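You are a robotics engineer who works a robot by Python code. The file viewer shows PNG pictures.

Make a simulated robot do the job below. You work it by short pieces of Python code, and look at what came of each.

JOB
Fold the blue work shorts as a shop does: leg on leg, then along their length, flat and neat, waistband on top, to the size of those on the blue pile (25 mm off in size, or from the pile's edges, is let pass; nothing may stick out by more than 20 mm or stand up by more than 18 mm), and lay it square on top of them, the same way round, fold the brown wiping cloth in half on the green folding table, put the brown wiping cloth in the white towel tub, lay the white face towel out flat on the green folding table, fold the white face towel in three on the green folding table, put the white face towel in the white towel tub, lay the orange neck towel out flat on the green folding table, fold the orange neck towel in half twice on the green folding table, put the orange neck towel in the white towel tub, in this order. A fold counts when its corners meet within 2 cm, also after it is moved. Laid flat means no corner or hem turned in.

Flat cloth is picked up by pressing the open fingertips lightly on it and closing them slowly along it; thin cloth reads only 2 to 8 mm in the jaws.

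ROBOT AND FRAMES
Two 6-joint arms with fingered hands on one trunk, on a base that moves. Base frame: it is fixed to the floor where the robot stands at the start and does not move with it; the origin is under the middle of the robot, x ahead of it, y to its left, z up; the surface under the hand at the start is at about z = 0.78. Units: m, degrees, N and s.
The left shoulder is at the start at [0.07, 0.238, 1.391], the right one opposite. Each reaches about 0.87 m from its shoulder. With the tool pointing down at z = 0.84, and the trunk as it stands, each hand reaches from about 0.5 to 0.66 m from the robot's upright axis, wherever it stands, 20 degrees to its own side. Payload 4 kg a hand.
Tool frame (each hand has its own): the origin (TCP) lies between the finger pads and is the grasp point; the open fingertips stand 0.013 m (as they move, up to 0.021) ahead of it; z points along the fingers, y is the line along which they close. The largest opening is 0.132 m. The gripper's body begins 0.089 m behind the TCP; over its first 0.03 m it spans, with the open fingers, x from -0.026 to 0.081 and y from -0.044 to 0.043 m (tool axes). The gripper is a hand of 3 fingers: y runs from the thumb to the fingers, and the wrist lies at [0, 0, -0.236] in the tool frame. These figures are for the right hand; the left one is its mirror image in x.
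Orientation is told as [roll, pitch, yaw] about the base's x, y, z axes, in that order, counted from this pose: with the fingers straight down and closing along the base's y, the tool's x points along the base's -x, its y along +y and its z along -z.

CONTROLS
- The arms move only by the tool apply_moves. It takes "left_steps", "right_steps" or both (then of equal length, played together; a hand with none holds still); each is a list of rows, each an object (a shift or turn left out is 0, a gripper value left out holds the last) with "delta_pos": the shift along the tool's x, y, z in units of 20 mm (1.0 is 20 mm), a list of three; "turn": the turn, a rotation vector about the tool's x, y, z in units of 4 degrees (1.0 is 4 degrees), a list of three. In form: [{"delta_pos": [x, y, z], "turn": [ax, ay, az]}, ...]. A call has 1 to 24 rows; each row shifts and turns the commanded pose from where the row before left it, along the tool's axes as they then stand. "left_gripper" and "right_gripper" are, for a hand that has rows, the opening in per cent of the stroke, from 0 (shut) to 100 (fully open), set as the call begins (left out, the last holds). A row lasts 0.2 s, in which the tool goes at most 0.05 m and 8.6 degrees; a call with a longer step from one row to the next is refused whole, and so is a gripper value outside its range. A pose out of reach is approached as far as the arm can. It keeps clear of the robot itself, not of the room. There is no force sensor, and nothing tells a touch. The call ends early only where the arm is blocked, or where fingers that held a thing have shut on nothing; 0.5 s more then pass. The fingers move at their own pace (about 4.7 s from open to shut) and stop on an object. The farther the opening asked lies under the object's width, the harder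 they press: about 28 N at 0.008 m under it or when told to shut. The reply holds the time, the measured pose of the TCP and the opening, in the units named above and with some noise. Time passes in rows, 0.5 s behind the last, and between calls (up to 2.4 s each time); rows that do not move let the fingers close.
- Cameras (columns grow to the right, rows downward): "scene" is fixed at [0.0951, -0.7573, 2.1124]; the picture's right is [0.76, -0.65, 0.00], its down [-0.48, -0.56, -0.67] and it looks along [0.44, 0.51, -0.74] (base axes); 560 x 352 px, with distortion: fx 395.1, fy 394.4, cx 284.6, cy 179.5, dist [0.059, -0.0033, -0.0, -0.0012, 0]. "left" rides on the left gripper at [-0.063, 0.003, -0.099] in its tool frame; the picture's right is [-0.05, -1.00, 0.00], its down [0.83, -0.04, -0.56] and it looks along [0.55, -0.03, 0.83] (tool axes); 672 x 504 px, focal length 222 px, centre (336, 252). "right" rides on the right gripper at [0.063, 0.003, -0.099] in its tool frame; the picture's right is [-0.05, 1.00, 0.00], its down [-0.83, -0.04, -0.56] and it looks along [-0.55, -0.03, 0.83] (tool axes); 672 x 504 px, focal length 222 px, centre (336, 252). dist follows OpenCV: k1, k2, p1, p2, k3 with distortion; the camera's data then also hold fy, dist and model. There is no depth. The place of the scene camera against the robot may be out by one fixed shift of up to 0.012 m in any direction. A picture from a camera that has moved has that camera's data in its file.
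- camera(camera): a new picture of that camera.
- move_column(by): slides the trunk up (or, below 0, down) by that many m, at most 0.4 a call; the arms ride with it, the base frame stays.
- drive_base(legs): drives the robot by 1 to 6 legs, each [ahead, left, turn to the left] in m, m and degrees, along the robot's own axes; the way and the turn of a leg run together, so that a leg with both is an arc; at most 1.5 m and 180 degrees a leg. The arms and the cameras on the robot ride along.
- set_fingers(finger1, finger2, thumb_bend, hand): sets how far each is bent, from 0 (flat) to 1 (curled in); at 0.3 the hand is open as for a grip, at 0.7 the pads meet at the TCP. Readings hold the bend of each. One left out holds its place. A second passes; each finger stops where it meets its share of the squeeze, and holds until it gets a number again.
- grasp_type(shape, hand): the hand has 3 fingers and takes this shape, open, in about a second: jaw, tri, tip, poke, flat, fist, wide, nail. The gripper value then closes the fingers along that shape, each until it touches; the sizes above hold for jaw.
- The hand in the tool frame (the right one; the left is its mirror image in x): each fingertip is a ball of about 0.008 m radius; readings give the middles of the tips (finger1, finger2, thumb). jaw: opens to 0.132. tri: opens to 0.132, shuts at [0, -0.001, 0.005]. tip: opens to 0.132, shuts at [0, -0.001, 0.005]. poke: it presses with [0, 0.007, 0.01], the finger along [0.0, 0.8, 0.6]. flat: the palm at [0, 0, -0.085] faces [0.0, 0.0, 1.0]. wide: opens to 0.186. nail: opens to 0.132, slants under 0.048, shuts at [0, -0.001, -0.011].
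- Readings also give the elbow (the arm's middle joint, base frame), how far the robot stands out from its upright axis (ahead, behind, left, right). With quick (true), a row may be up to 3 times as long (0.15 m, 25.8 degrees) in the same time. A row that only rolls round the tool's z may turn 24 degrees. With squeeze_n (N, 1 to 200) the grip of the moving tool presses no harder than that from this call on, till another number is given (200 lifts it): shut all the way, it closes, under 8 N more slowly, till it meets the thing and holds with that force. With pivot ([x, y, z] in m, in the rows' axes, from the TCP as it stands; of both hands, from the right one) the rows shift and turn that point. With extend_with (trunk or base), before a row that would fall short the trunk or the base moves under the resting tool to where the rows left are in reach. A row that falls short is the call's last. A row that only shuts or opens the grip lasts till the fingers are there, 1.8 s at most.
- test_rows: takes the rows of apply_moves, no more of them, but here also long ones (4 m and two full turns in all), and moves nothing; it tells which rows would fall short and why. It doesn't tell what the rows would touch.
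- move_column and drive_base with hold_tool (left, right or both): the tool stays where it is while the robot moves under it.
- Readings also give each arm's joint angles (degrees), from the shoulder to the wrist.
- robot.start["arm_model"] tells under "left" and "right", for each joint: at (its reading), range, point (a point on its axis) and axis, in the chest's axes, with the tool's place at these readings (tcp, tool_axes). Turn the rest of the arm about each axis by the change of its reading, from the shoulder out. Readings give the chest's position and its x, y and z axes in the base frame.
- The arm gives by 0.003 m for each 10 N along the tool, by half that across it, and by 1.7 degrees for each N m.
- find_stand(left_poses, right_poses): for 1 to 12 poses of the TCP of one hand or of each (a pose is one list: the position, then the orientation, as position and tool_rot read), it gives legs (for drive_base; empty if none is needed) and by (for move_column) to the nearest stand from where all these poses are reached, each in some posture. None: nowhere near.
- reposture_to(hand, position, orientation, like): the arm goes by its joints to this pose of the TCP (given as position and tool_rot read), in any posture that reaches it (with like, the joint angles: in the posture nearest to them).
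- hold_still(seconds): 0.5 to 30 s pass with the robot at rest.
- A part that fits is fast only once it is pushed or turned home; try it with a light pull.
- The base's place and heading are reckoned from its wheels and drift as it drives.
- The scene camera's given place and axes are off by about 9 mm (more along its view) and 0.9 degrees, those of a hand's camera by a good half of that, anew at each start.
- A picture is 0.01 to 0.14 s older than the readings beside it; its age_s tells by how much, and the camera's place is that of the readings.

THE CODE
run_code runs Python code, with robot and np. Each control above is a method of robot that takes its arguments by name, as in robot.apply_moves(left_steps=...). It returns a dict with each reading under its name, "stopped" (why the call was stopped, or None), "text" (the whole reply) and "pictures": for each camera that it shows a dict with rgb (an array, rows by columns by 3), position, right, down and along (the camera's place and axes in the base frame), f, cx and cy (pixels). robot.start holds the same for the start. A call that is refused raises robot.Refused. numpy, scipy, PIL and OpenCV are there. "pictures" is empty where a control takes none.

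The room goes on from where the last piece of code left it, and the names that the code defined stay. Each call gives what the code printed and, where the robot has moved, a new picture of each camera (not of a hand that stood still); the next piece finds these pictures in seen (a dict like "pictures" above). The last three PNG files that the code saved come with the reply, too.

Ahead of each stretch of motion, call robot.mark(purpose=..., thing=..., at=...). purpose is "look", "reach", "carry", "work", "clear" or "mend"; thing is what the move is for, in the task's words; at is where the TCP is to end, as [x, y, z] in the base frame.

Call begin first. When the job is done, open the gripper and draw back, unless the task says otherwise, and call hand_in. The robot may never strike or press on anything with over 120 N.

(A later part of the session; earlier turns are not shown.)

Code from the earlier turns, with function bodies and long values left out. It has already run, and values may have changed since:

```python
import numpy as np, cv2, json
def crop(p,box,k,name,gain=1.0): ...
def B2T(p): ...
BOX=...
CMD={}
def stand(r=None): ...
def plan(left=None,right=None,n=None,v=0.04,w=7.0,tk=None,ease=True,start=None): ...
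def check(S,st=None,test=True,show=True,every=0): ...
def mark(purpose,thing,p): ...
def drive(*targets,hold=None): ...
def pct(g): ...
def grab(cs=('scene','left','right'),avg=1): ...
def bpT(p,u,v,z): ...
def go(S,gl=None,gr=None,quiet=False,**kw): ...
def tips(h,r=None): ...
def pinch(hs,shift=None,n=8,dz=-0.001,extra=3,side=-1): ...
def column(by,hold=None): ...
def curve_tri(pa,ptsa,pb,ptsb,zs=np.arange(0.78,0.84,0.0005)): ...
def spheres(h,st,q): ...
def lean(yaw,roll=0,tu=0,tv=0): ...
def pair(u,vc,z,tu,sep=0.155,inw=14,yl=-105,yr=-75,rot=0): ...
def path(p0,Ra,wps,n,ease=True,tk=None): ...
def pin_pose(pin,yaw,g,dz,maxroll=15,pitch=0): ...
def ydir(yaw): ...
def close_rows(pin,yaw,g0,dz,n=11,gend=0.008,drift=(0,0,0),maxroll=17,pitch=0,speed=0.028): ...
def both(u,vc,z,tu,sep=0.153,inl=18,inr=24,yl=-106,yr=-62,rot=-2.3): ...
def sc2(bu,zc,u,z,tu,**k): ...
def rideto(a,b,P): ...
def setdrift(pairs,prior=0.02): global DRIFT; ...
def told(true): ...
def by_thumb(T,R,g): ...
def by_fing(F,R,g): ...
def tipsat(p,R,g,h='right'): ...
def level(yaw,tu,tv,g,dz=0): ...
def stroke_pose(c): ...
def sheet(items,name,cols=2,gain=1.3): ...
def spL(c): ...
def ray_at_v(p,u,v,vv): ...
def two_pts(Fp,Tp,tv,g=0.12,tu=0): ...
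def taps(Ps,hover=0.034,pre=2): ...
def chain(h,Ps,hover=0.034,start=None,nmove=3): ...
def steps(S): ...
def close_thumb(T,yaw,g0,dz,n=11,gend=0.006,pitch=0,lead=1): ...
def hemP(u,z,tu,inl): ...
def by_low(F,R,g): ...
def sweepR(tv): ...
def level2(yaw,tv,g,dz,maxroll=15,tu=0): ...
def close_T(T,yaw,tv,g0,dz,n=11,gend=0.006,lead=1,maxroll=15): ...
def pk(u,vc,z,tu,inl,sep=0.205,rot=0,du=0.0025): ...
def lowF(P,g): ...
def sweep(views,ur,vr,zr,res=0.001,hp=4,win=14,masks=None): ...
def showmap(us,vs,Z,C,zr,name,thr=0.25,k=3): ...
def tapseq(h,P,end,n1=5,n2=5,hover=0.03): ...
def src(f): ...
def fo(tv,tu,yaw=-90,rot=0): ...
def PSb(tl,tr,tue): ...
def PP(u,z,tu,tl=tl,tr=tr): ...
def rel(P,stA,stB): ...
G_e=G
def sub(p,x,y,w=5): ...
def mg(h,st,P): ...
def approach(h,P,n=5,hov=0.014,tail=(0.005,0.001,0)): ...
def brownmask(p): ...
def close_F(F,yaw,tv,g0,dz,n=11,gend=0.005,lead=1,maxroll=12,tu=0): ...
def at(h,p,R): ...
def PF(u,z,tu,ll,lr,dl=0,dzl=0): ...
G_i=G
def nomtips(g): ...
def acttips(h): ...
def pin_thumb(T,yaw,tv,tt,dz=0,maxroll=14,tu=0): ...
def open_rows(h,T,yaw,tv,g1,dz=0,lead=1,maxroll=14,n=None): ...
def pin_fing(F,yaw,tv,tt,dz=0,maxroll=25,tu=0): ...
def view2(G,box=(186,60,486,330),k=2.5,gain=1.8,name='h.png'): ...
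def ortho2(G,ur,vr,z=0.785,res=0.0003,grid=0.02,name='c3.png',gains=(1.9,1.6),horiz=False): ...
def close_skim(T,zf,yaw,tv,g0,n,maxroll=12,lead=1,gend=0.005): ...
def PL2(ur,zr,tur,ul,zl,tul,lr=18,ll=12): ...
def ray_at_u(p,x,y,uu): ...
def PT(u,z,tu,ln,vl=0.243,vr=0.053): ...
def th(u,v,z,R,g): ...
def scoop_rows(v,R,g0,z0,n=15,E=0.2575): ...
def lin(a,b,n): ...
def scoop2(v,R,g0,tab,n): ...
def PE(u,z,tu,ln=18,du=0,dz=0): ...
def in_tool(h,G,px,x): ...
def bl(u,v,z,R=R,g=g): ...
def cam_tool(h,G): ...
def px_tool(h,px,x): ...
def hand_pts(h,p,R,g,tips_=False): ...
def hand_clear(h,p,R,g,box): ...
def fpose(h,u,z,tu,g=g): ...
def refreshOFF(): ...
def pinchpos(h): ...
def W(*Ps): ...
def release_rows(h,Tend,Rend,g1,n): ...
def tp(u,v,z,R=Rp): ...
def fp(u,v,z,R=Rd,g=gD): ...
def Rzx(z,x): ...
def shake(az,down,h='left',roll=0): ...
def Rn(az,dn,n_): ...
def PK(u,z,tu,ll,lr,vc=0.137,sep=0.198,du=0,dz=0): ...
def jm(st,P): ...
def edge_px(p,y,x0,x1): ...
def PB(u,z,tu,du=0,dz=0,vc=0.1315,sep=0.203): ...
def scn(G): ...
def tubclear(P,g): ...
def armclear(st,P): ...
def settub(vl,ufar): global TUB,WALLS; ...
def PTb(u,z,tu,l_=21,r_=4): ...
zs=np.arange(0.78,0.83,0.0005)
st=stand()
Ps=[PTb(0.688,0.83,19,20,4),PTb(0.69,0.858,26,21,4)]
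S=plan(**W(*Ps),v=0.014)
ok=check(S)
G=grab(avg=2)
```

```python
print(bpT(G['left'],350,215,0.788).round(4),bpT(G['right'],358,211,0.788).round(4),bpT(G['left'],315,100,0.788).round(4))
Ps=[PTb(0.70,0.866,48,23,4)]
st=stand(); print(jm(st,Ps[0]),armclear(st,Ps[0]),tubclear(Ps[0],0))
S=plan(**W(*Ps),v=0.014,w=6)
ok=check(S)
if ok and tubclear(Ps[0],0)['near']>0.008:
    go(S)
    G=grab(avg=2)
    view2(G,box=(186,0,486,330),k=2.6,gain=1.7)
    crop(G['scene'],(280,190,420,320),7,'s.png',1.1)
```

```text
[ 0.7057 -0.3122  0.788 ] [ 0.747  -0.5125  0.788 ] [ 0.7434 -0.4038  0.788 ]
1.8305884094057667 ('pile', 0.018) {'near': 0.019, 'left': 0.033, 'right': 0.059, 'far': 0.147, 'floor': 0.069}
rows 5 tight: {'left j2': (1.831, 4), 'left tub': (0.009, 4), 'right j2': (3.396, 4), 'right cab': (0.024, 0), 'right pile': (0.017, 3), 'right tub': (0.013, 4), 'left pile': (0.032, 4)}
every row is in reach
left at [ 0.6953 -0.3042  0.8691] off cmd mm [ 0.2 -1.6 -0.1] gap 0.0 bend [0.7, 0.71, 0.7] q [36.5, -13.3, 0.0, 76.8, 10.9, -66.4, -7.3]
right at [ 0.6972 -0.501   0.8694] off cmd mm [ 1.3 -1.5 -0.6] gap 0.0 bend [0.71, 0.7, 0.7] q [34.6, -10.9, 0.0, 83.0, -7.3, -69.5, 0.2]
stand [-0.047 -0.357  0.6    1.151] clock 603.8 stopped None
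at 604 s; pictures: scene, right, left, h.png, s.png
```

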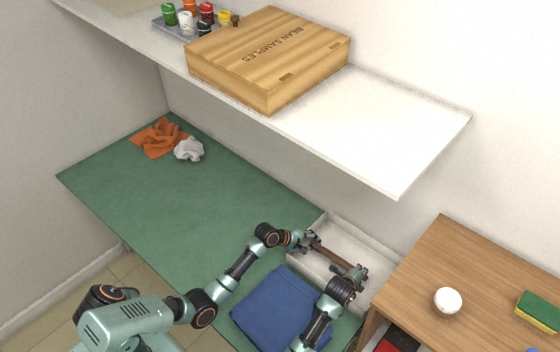

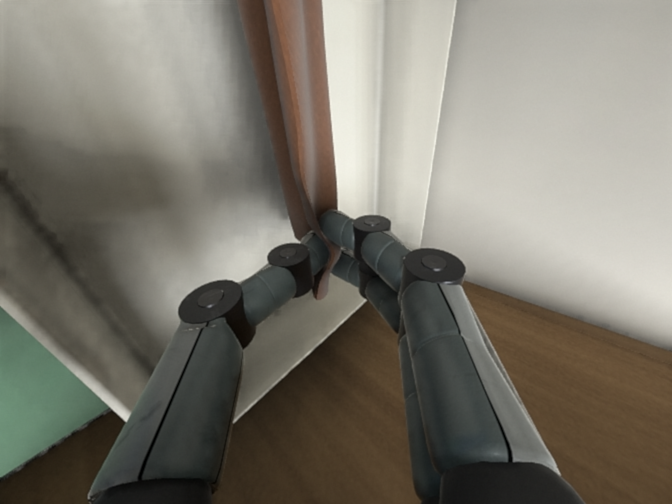

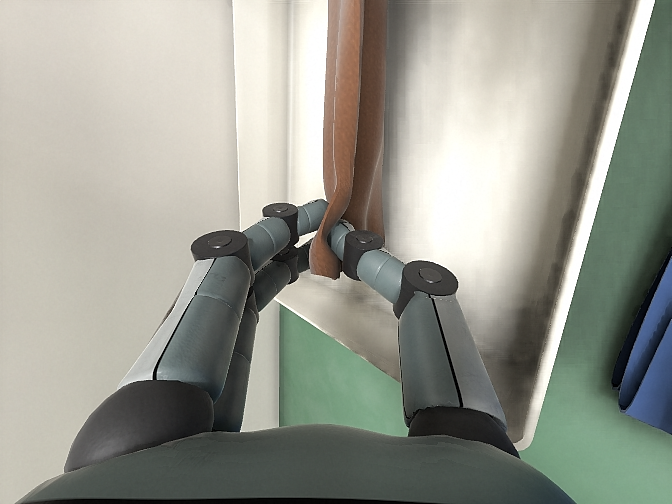

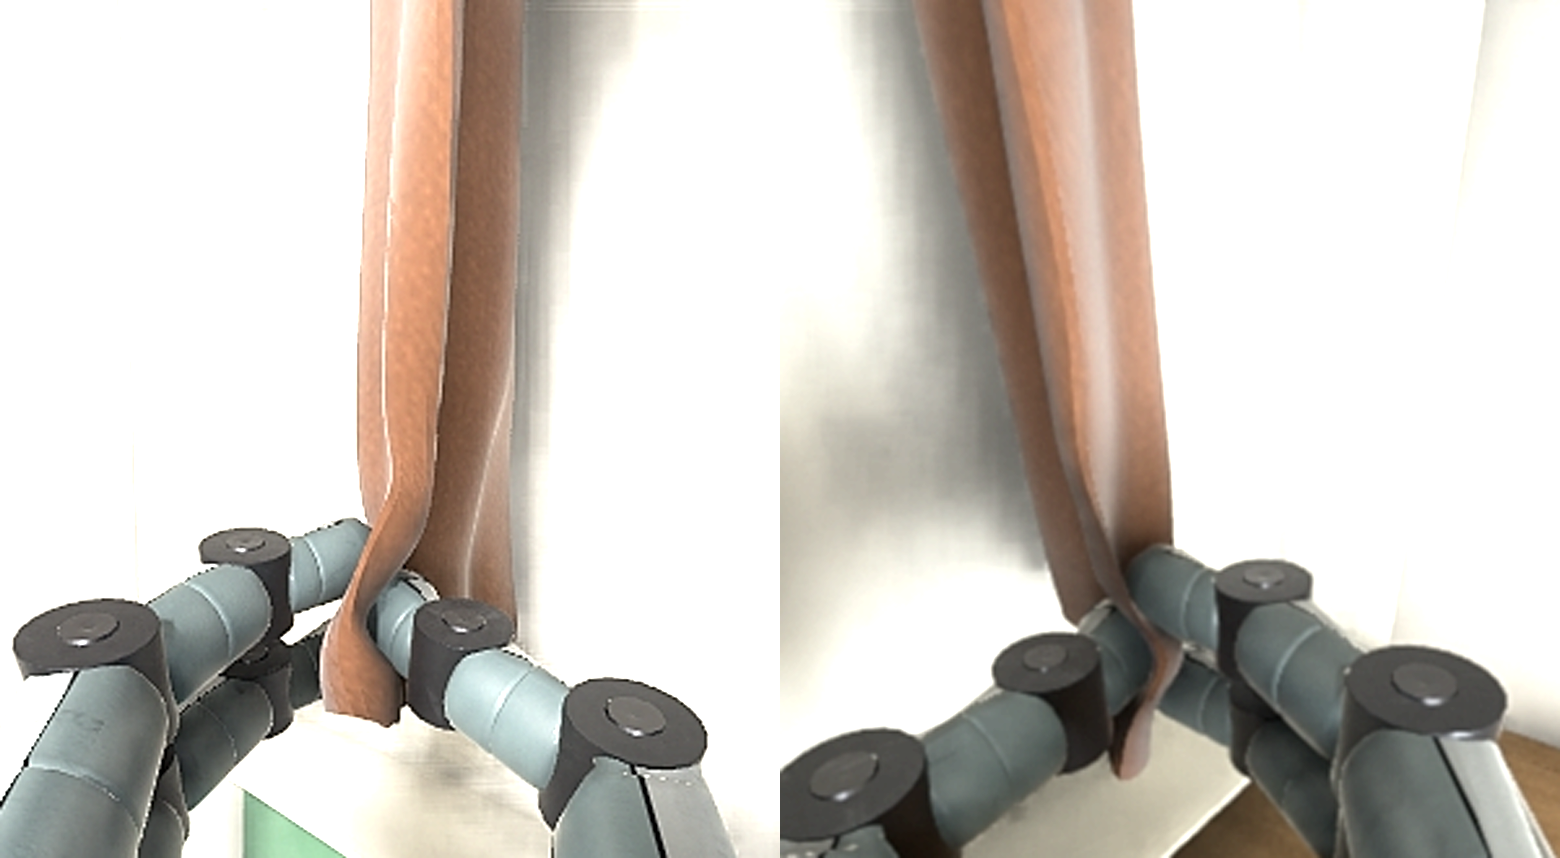

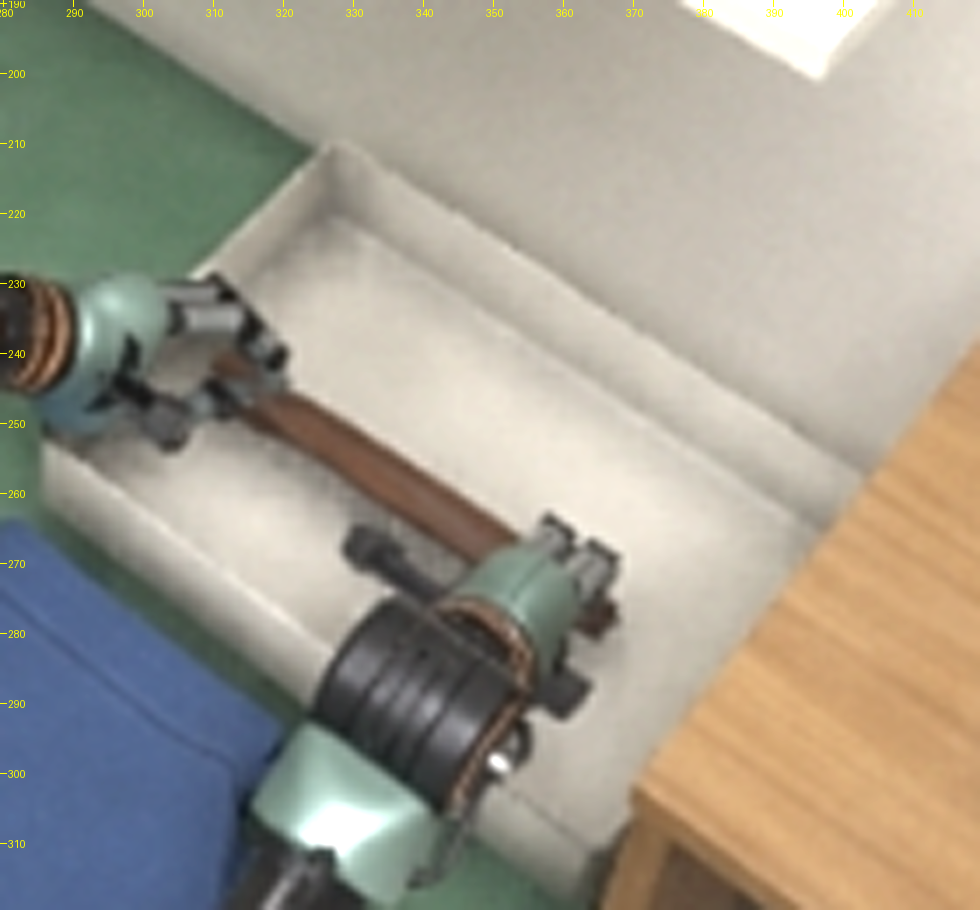

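```python
st=stand()
Pa=[PTb(0.688,0.893,36,23,4),PTb(0.654,0.895,21,21,4)]
Pb=[PTb(0.66,0.879,21,21,4),PTb(0.685,0.869,24,21,4),PTb(0.716,0.846,28,21,4),PTb(0.743,0.822,32,20,4),PTb(0.754,0.806,35,20,4)]
for P in Pa+Pb: print(round(jm(st,P)),armclear(st,P),tubclear(P,0.0))
S1=plan(**W(*Pa),v=0.014,w=6); S2=plan(**W(*Pb),v=0.012,start=Pa[-1])
S={h:S1[h]+[S1[h][-1]]*2+S2[h] for h in S1}
ok=check(S); print(steps(S))
if ok:
    mark('mend','brown wiping cloth',S['right'][-1][0])
    go(S)
    G=grab(avg=3)
    view2(G,box=(136,0,496,360),k=2.2,gain=1.5)
    crop(G['scene'],(280,190,420,320),7,'s.png',1.1)
```

```text
5 ('cab', 0.028) {'near': 0.043, 'left': 0.056, 'right': 0.074, 'far': 0.161, 'floor': 0.101}
6 ('cab', 0.025) {'near': 0.042, 'left': 0.061, 'right': 0.074, 'far': 0.19, 'floor': 0.108}
6 ('cab', 0.025) {'near': 0.032, 'left': 0.05, 'right': 0.064, 'far': 0.18, 'floor': 0.092}
7 ('cab', 0.024) {'near': 0.032, 'left': 0.045, 'right': 0.059, 'far': 0.155, 'floor': 0.081}
9 ('cab', 0.022) {'near': 0.04, 'left': 0.036, 'right': 0.052, 'far': 0.122, 'floor': 0.056}
10 ('cab', 0.021) {'near': 0.044, 'left': 0.025, 'right': 0.05, 'far': 0.096, 'floor': 0.031}
8 ('cab', 0.021) {'near': 0.039, 'left': 0.008, 'right': 0.045, 'far': 0.087, 'floor': 0.014}
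rows 25 tight: {'left j2': (2.38, 0), 'left pile': (0.033, 0), 'left tub': (-0.041, 24), 'right j2': (4.053, 0), 'right cab': (0.021, 21), 'right pile': (0.017, 0), 'right tub': (-0.038, 24)}
every row is in reach
{'left': (np.float64(0.012), np.float64(5.3)), 'right': (np.float64(0.012), np.float64(5.3))}
left at [ 0.751  -0.3044  0.8092] off cmd mm [ 1.  -1.5 -1.1] gap 0.0 bend [0.7, 0.71, 0.7] q [59.7, -10.3, 0.0, 31.0, 13.1, -55.3, -3.7]
right at [ 0.7517 -0.5005  0.8098] off cmd mm [ 0.8 -1.  -1.1] gap 0.0 bend [0.71, 0.7, 0.7] q [54.2, -7.3, 0.0, 44.0, -3.3, -63.1, 4.0]
stand [-0.047 -0.357  0.6    1.151] clock 609.6 stopped None
at 610 s; pictures: scene, right, left, h.png, s.png
```

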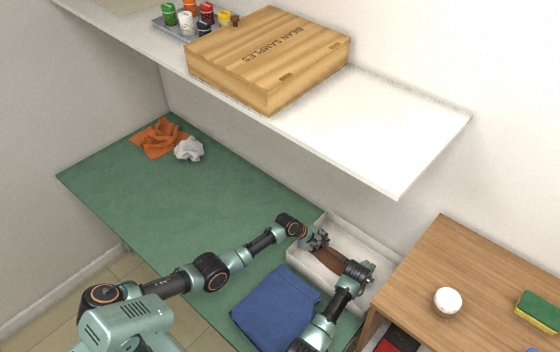

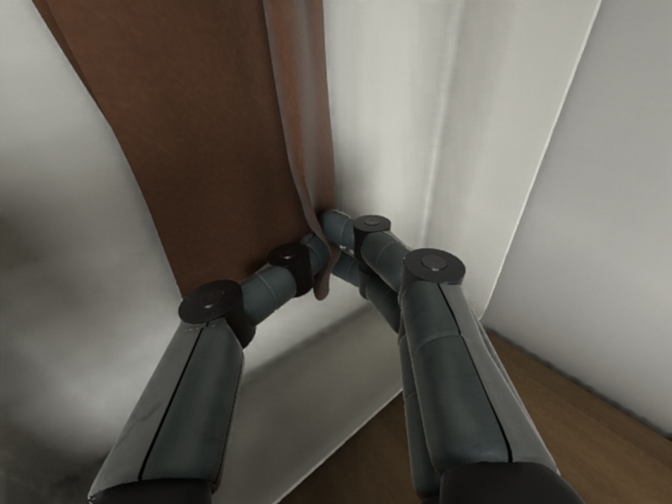

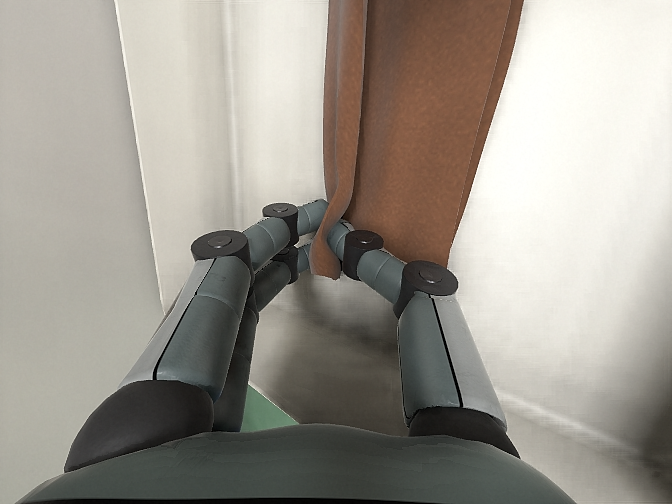

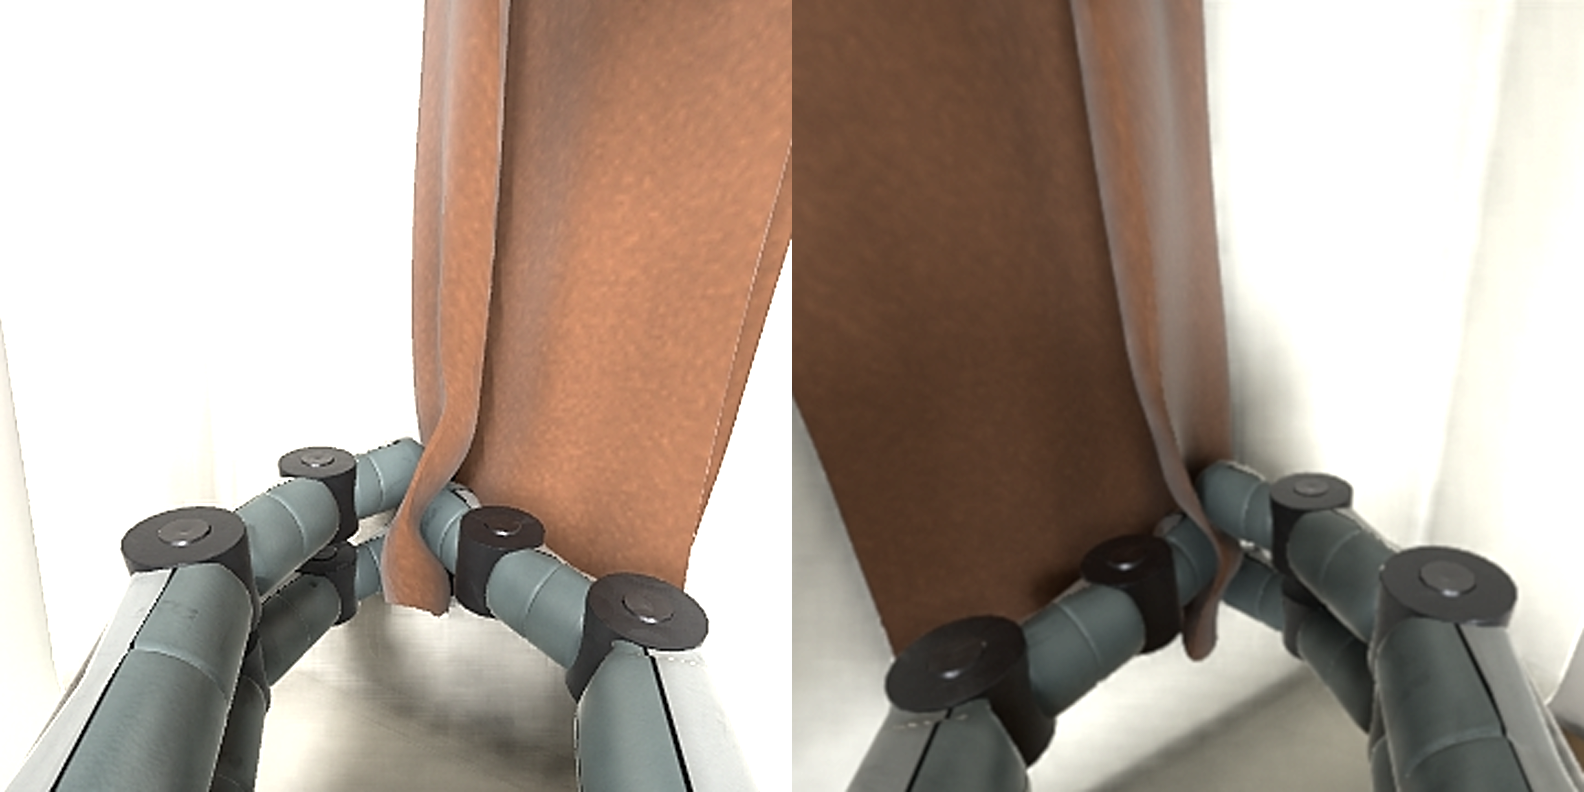

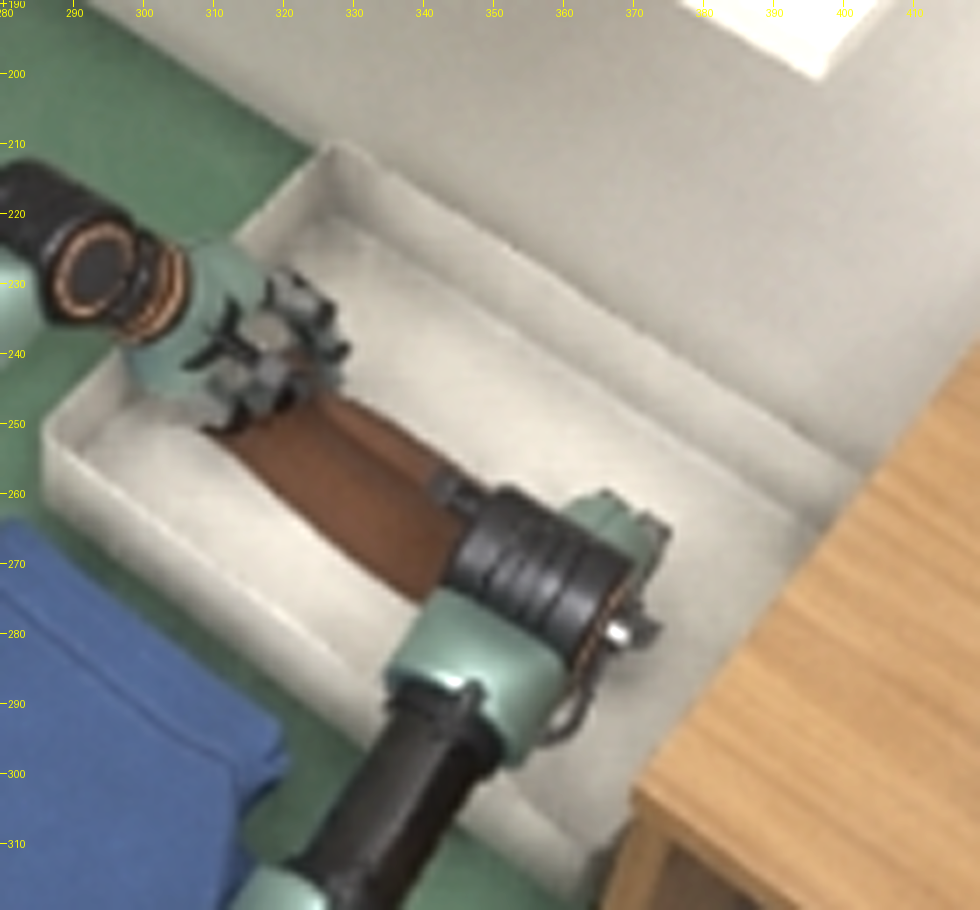

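```python
def open_pin(h,ln,tu0,tu1,g1,n,dT=(0,0,0)):
    p,R=CMD[h]; a=acttips(h); T0=p+R@a[2]; rows=[]
    for i in range(n):
        g=min(g1,0.0056*max(0,i-0.2)); k=min(1,g/0.03); tt=a+(nomtips(0.03)-a)*k if g<0.03 else nomtips(g)
        Ri=fo(ln,tu0+(tu1-tu0)*g/g1); rows.append((T0+np.array(dT)*g/g1-Ri@tt[2],Ri))
    return rows
So={'left':open_pin('left',-20,35,40,0.034,7,(0,0,0)),'right':open_pin('right',4,35,40,0.034,7,(0,0,0))}
ok=check(So); print(tubclear({h:So[h][-1] for h in So},0.034))
if ok:
    mark('clear','brown wiping cloth',So['right'][-1][0])
    go(So,gl=pct(0.034),gr=pct(0.034))
    G=grab(avg=3)
    view2(G,box=(166,60,466,330),k=2.6,gain=1.5)
    print(tips('left'),tips('right'))
```

```text
rows 7 tight: {'left j2': (10.252, 0), 'left tub': (-0.041, 0), 'right j2': (11.893, 6), 'right cab': (0.021, 0), 'right tub': (-0.038, 0)}
every row is in reach
{'near': 0.049, 'left': 0.013, 'right': 0.048, 'far': 0.062, 'floor': 0.016}
left at [ 0.7641 -0.3035  0.8224] off cmd mm [-1.  -0.7 -0.9] gap 0.0342 bend [0.6, 0.59, 0.6] q [58.8, -10.3, 0.0, 33.1, 13.2, -52.0, -5.1]
right at [ 0.7655 -0.5006  0.822 ] off cmd mm [-0.4 -1.  -0.5] gap 0.0346 bend [0.59, 0.6, 0.6] q [53.5, -7.4, 0.0, 45.2, -3.8, -58.8, 3.9]
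stand [-0.047 -0.357  0.6    1.151] clock 612.8 stopped None
[[ 0.7836 -0.3164  0.8382]
 [ 0.7892 -0.2941  0.8313]
 [ 0.7461 -0.3046  0.8029]] [[ 0.7874 -0.4882  0.8346]
 [ 0.7885 -0.5121  0.8334]
 [ 0.7481 -0.5005  0.8021]]
at 613 s; pictures: scene, right, left, h.png
```

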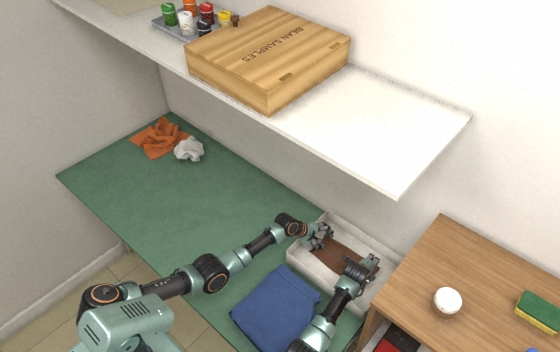

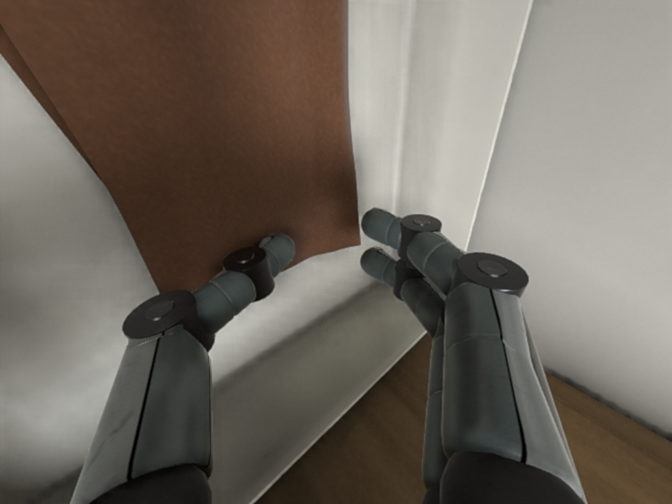

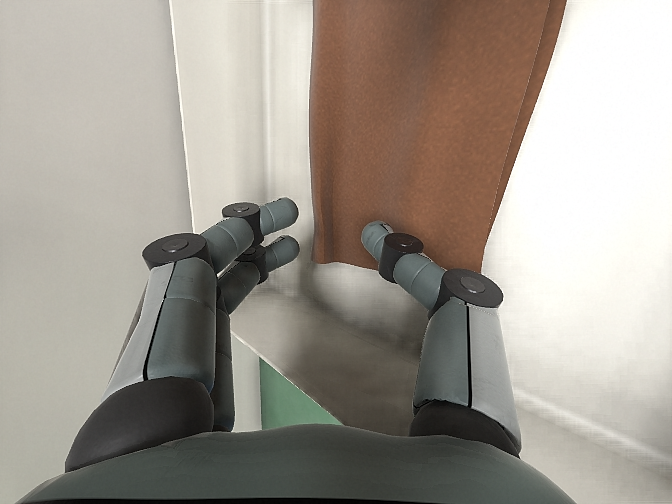

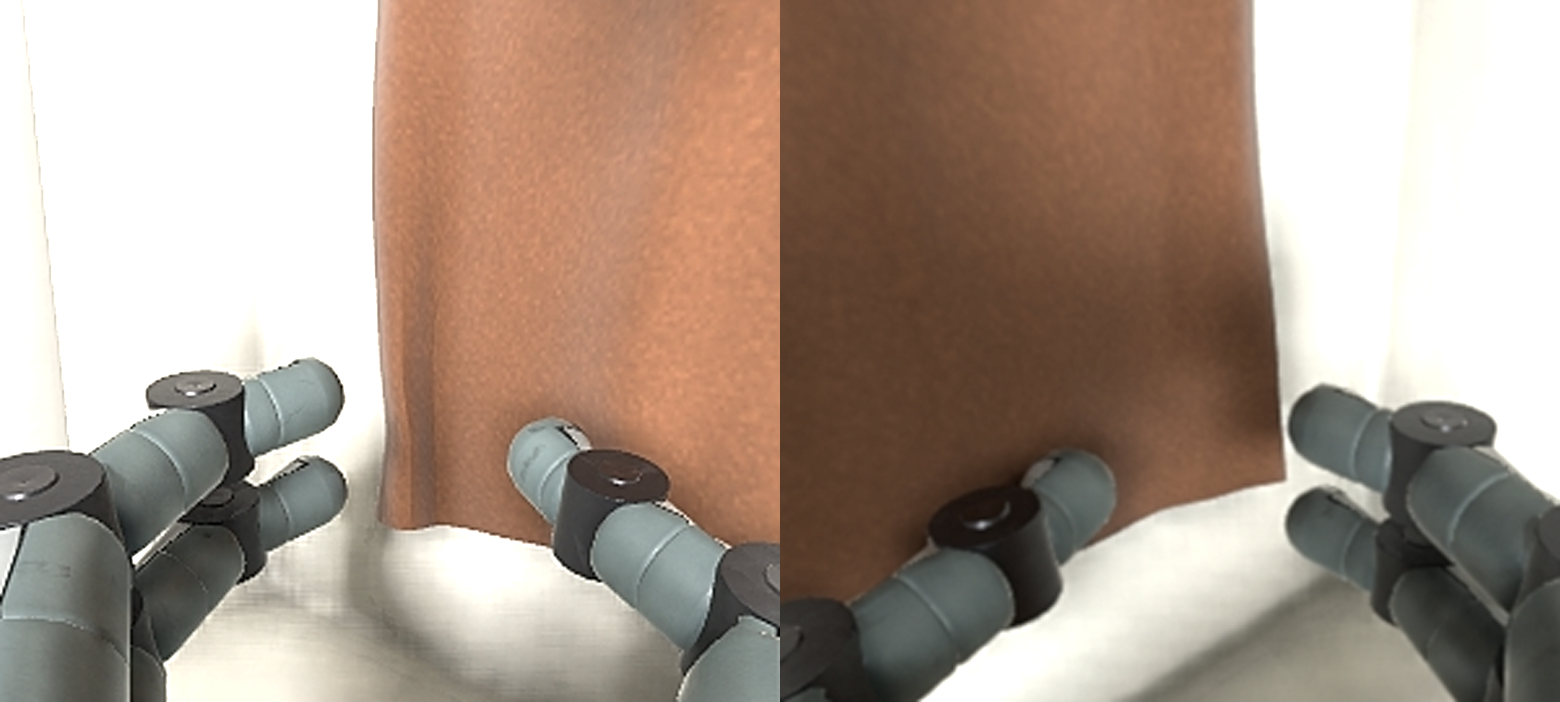

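```python
Wp={h:[(CMD[h][0]+[-0.005,0,0.03],CMD[h][1]),(np.array([0.70,CMD[h][0][1]+(0.005 if h=='left' else 0.012),0.93]),fo(ln,26))] for h,ln in(('left',-20),('right',5))}
S=plan(**Wp,v=0.025)
ok=check(S)
mark('clear','brown wiping cloth',S['right'][-1][0])
go(S)
G=grab(avg=3)
crop(G['left'],(250,20,450,260),5,'a.png',1.6); crop(G['right'],(230,20,430,260),5,'b.png',1.9)
```

```text
rows 7 tight: {'left j2': (8.836, 6), 'left tub': (-0.017, 0), 'right j2': (10.715, 6), 'right cab': (0.021, 0), 'right tub': (-0.015, 0)}
every row is in reach
left at [ 0.6996 -0.2984  0.93  ] off cmd mm [-0.4 -0.6 -0. ] gap 0.0342 bend [0.6, 0.59, 0.6] q [59.0, -11.4, 0.0, 57.7, 10.5, -88.8, 5.9]
right at [ 0.6996 -0.4887  0.9293] off cmd mm [-0.4 -1.1 -0.7] gap 0.0346 bend [0.6, 0.6, 0.6] q [57.9, -9.4, 0.0, 62.4, -3.1, -94.0, 4.9]
stand [-0.047 -0.357  0.6    1.151] clock 615.2 stopped None
at 615 s; pictures: scene, right, left, a.png, b.png
```

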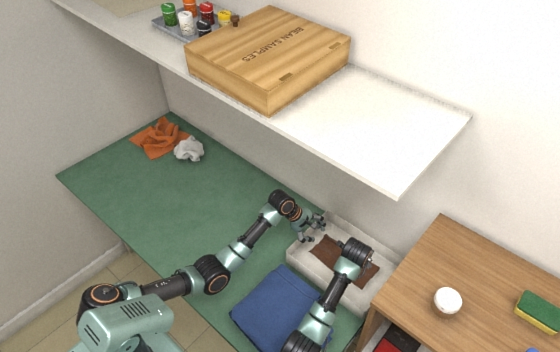

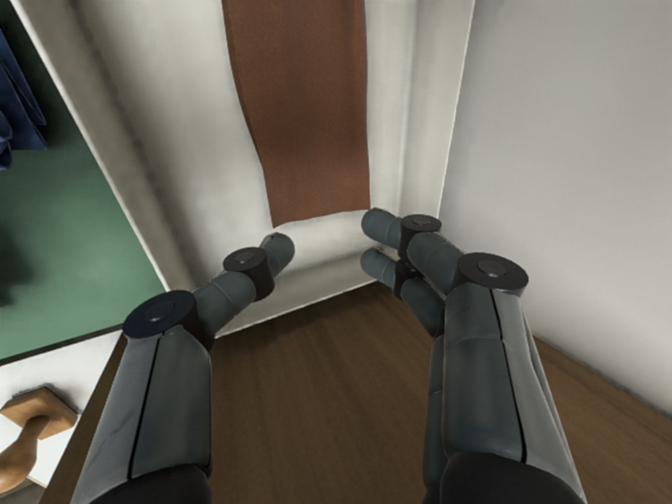

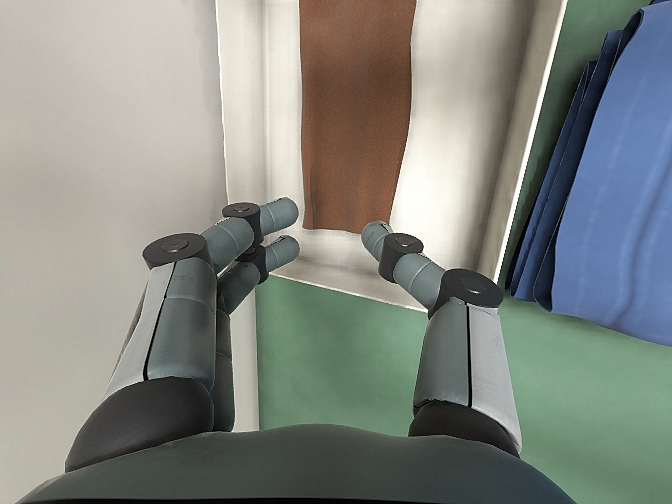

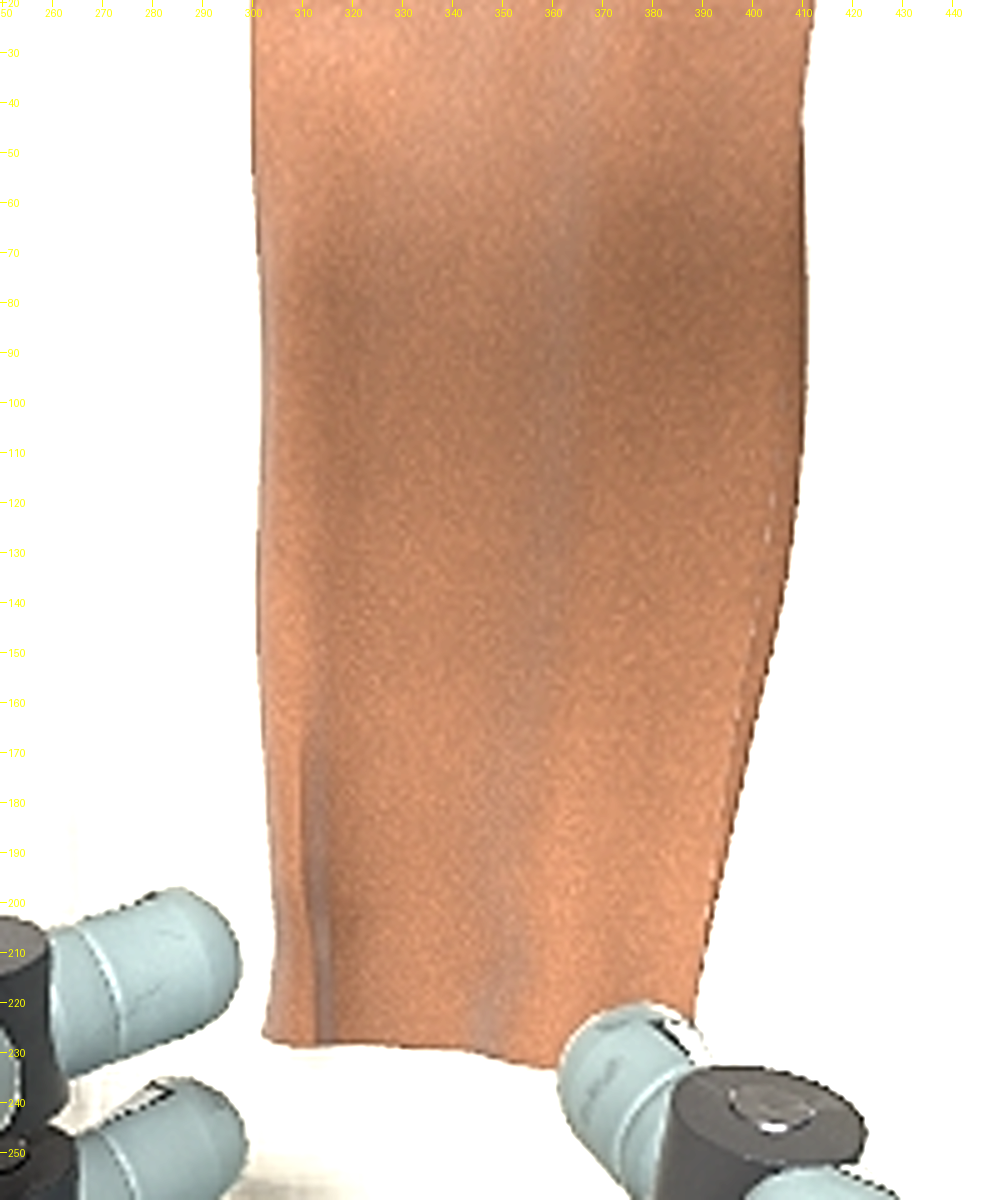

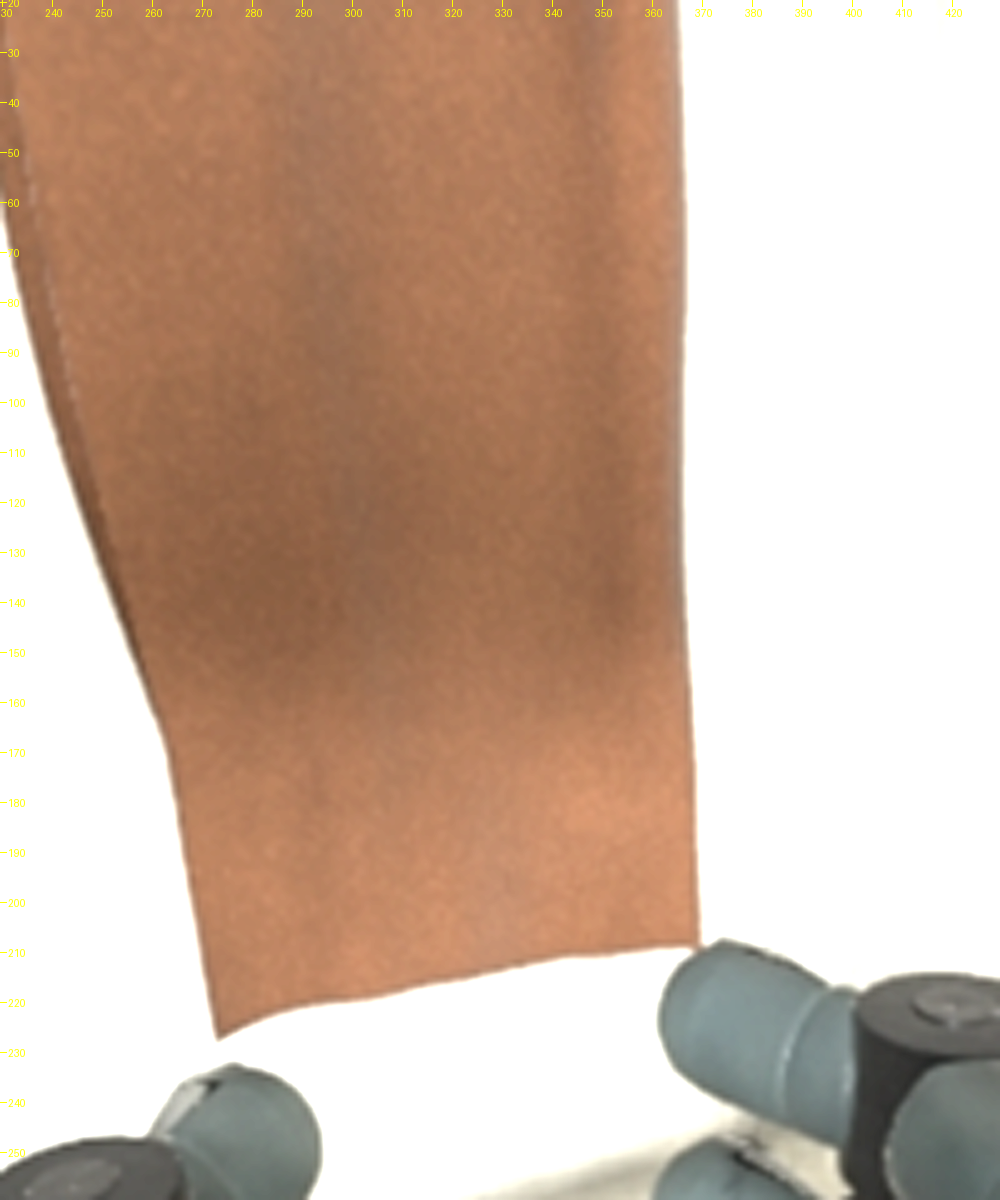

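```python
print([bpT(G['right'],x,y,0.79).round(4).tolist() for x,y in[(273,227),(369,209),(262,165)]],[bpT(G['left'],x,y,0.79).round(4).tolist() for x,y in[(302,227),(386,236)]])
print(type(G_e),G_e.keys() if isinstance(G_e,dict) else None, G_i.keys())
ims=[]
for g_ in(G_e,G_i):
    for k in g_:
        if k in('left','right'): ims.append(g_[k]['rgb']); print(k,B2T(g_[k]['position']).round(3))
sheet(ims,'h.png',gain=1.1)
crop(G['scene'],(120,105,220,175),10,'s.png',1.15)
```

```text
[[0.6913, -0.5211, 0.79], [0.8132, -0.5246, 0.79], [0.6932, -0.4586, 0.79]] [[0.8091, -0.2792, 0.79], [0.6987, -0.2807, 0.79]]
<class 'dict'> dict_keys(['scene', 'left', 'right']) dict_keys(['scene', 'left', 'right'])
left [0.482 0.684 0.993]
right [0.488 0.538 0.997]
left [0.515 0.641 1.114]
right [0.535 0.519 1.126]
at 615 s; pictures: h.png, s.png
```

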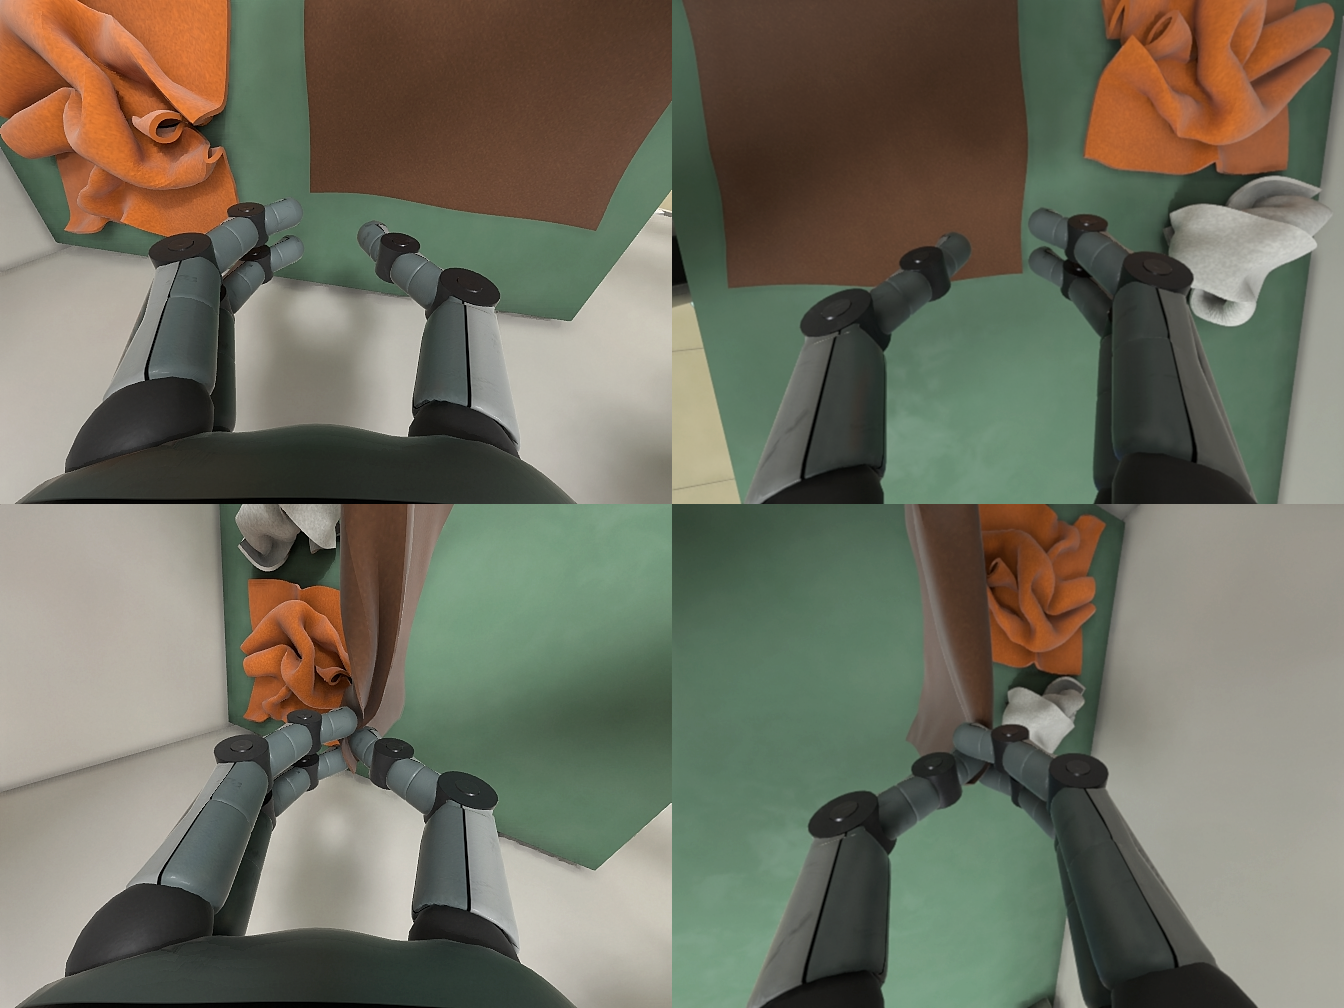

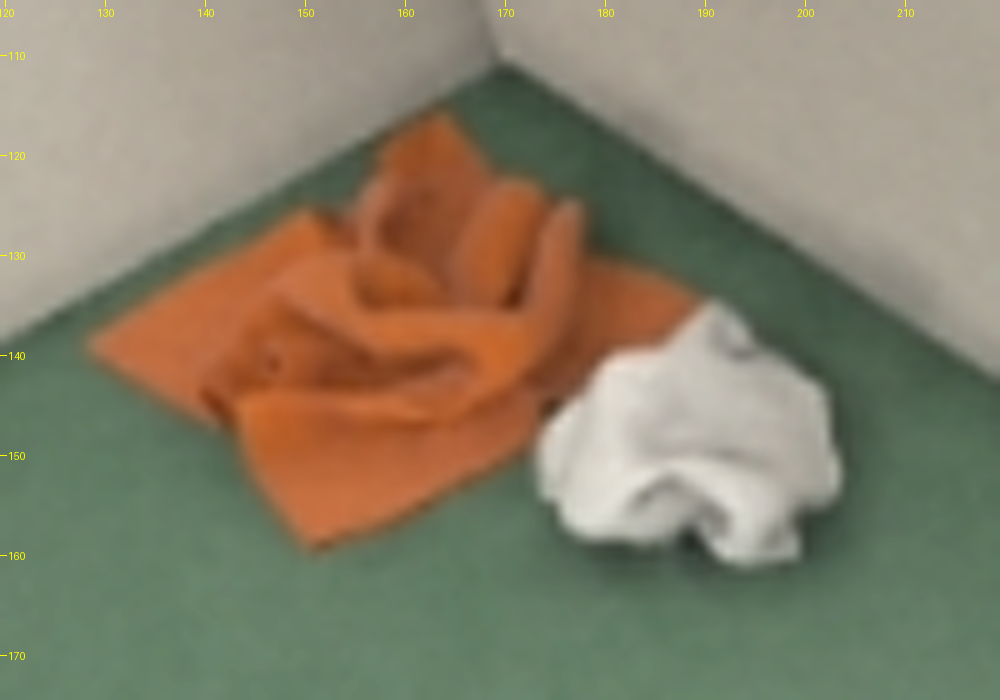

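```python
st=stand(); stW=np.array([0.03,0.47,0,st[3]])
Lk={'left':(np.array([0.665,0.60,0.99]),fo(-24,28)),'right':(np.array([0.665,0.38,0.99]),fo(24,28))}
BOX['leftwall']=([-3,0.84,0],[2,2,3])
print(jm(stW,Lk),armclear(stW,Lk))
Ln={h:rel(Lk[h],stW,st) for h in Lk}
print(armclear(st,Ln),{h:Ln[h][0].round(3) for h in Ln})
S=plan(**W(Ln),v=0.03)
ok=check(S)
```

```text
2.619719900948752 ('leftwall', 0.063)
('cab', 0.014) {'left': array([ 0.587, -0.22 ,  0.99 ]), 'right': array([ 0.589, -0.44 ,  0.99 ])}
rows 7 tight: {'left j2': (8.819, 0), 'right j2': (7.431, 6), 'right cab': (0.014, 6), 'left j5': (2.62, 6), 'right j5': (2.995, 6), 'right pile': (0.032, 6)}
every row is in reach
at 615 s; pictures: scene
```

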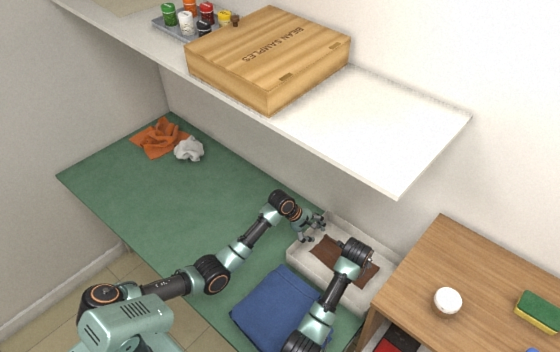

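```python
mark('reach','white face towel',[0.70,0.39,1.02])
column(0.10)
st=stand(); stW=np.array([0.09,0.46,0,st[3]])
Lk={'left':(np.array([0.70,0.60,1.02]),fo(-24,30)),'right':(np.array([0.70,0.37,1.02]),fo(16,30))}
Ln={h:rel(Lk[h],stW,st) for h in Lk}
print(jm(stW,Lk),armclear(stW,Lk),armclear(st,Ln))
S=plan(**W(Ln),v=0.035)
ok=check(S)
if ok:
    go(S,gl=pct(0.05),gr=pct(0.05),quiet=True)
    drive([0.09,0.46,0.0])
    G=grab(avg=3)
    sheet([G['left']['rgb'],G['right']['rgb']],'h.png',gain=1.1)
```

```text
left at [ 0.7008 -0.2988  1.0283] off cmd mm [0. 0. 0.] gap 0.0342 bend [0.6, 0.59, 0.6] q [59.0, -11.5, 0.0, 57.3, 10.6, -88.5, 5.9]
right at [ 0.7002 -0.4886  1.0282] off cmd mm [0. 0. 0.] gap 0.0346 bend [0.6, 0.6, 0.6] q [57.9, -9.4, 0.0, 62.3, -3.1, -93.9, 4.9]
stand [-0.046 -0.357  0.6    1.251] clock 617.0 stopped None
-4.432160755500158 ('leftwall', 0.073) ('cab', 0.06)
rows 7 tight: {'left j2': (8.357, 1), 'right j2': (-4.432, 6), 'right cab': (0.038, 1), 'left j5': (9.542, 6), 'right j5': (8.486, 6)}
right hand would fall short: row 6, 7 (row 6: the arm would meet the robot's body; short by 0.02 m and 2.0 degrees; the last pose is in reach with the trunk moved by -0.5 m; with extend_with the robot looks for a place from which the rows are in reach)
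at 617 s; pictures: scene, right, left
```

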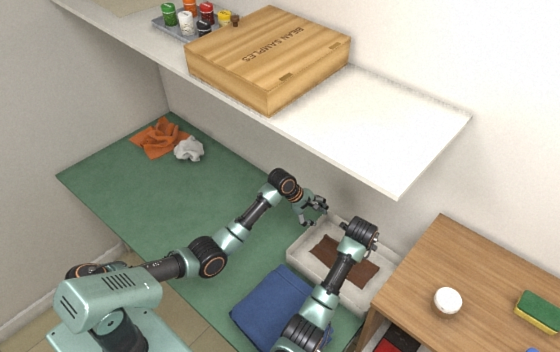

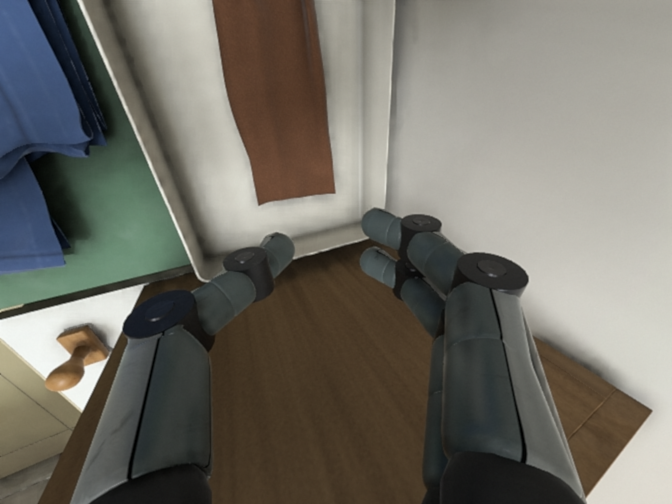

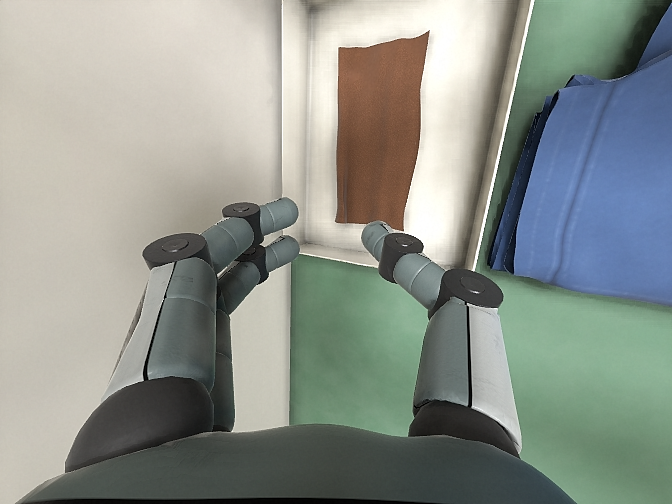

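```python
G_brown=grab(avg=2)
Lk={'left':(np.array([0.71,0.60,1.02]),fo(-24,31)),'right':(np.array([0.71,0.335,1.02]),fo(17,31))}
Ln={h:rel(Lk[h],stW,st) for h in Lk}
print(jm(stW,Lk),armclear(stW,Lk),armclear(st,Ln))
S=plan(**W(Ln),v=0.035)
ok=check(S)
if ok and armclear(st,Ln)[1]>0.012:
    go(S,gl=pct(0.05),gr=pct(0.05),quiet=True)
    drive([0.09,0.46,0.0])
    G=grab(avg=3)
    sheet([G['left']['rgb'],G['right']['rgb']],'h.png',gain=1.1)
```

```text
4.405370368362577 ('leftwall', 0.073) ('cab', 0.027)
rows 6 tight: {'left j2': (8.506, 0), 'right j2': (4.405, 5), 'right cab': (0.025, 2), 'right j5': (9.116, 5), 'left j5': (11.38, 5)}
every row is in reach
legs [[0.141, 0.816, -0.6]] took 4.5
left at [0.7233 0.5357 1.0219] off cmd mm [0. 0. 0.] gap 0.0496 bend [0.55, 0.55, 0.55] q [32.8, 0.1, 0.0, 104.2, 24.6, -104.5, 6.5]
right at [0.7151 0.2704 1.0213] off cmd mm [0. 0. 0.] gap 0.0496 bend [0.55, 0.55, 0.55] q [33.1, -9.8, 0.0, 104.8, 7.6, -106.5, 2.2]
stand [ 0.099  0.414 -1.9    1.251] clock 623.2 stopped None
at 623 s; pictures: scene, right, left, h.png
```

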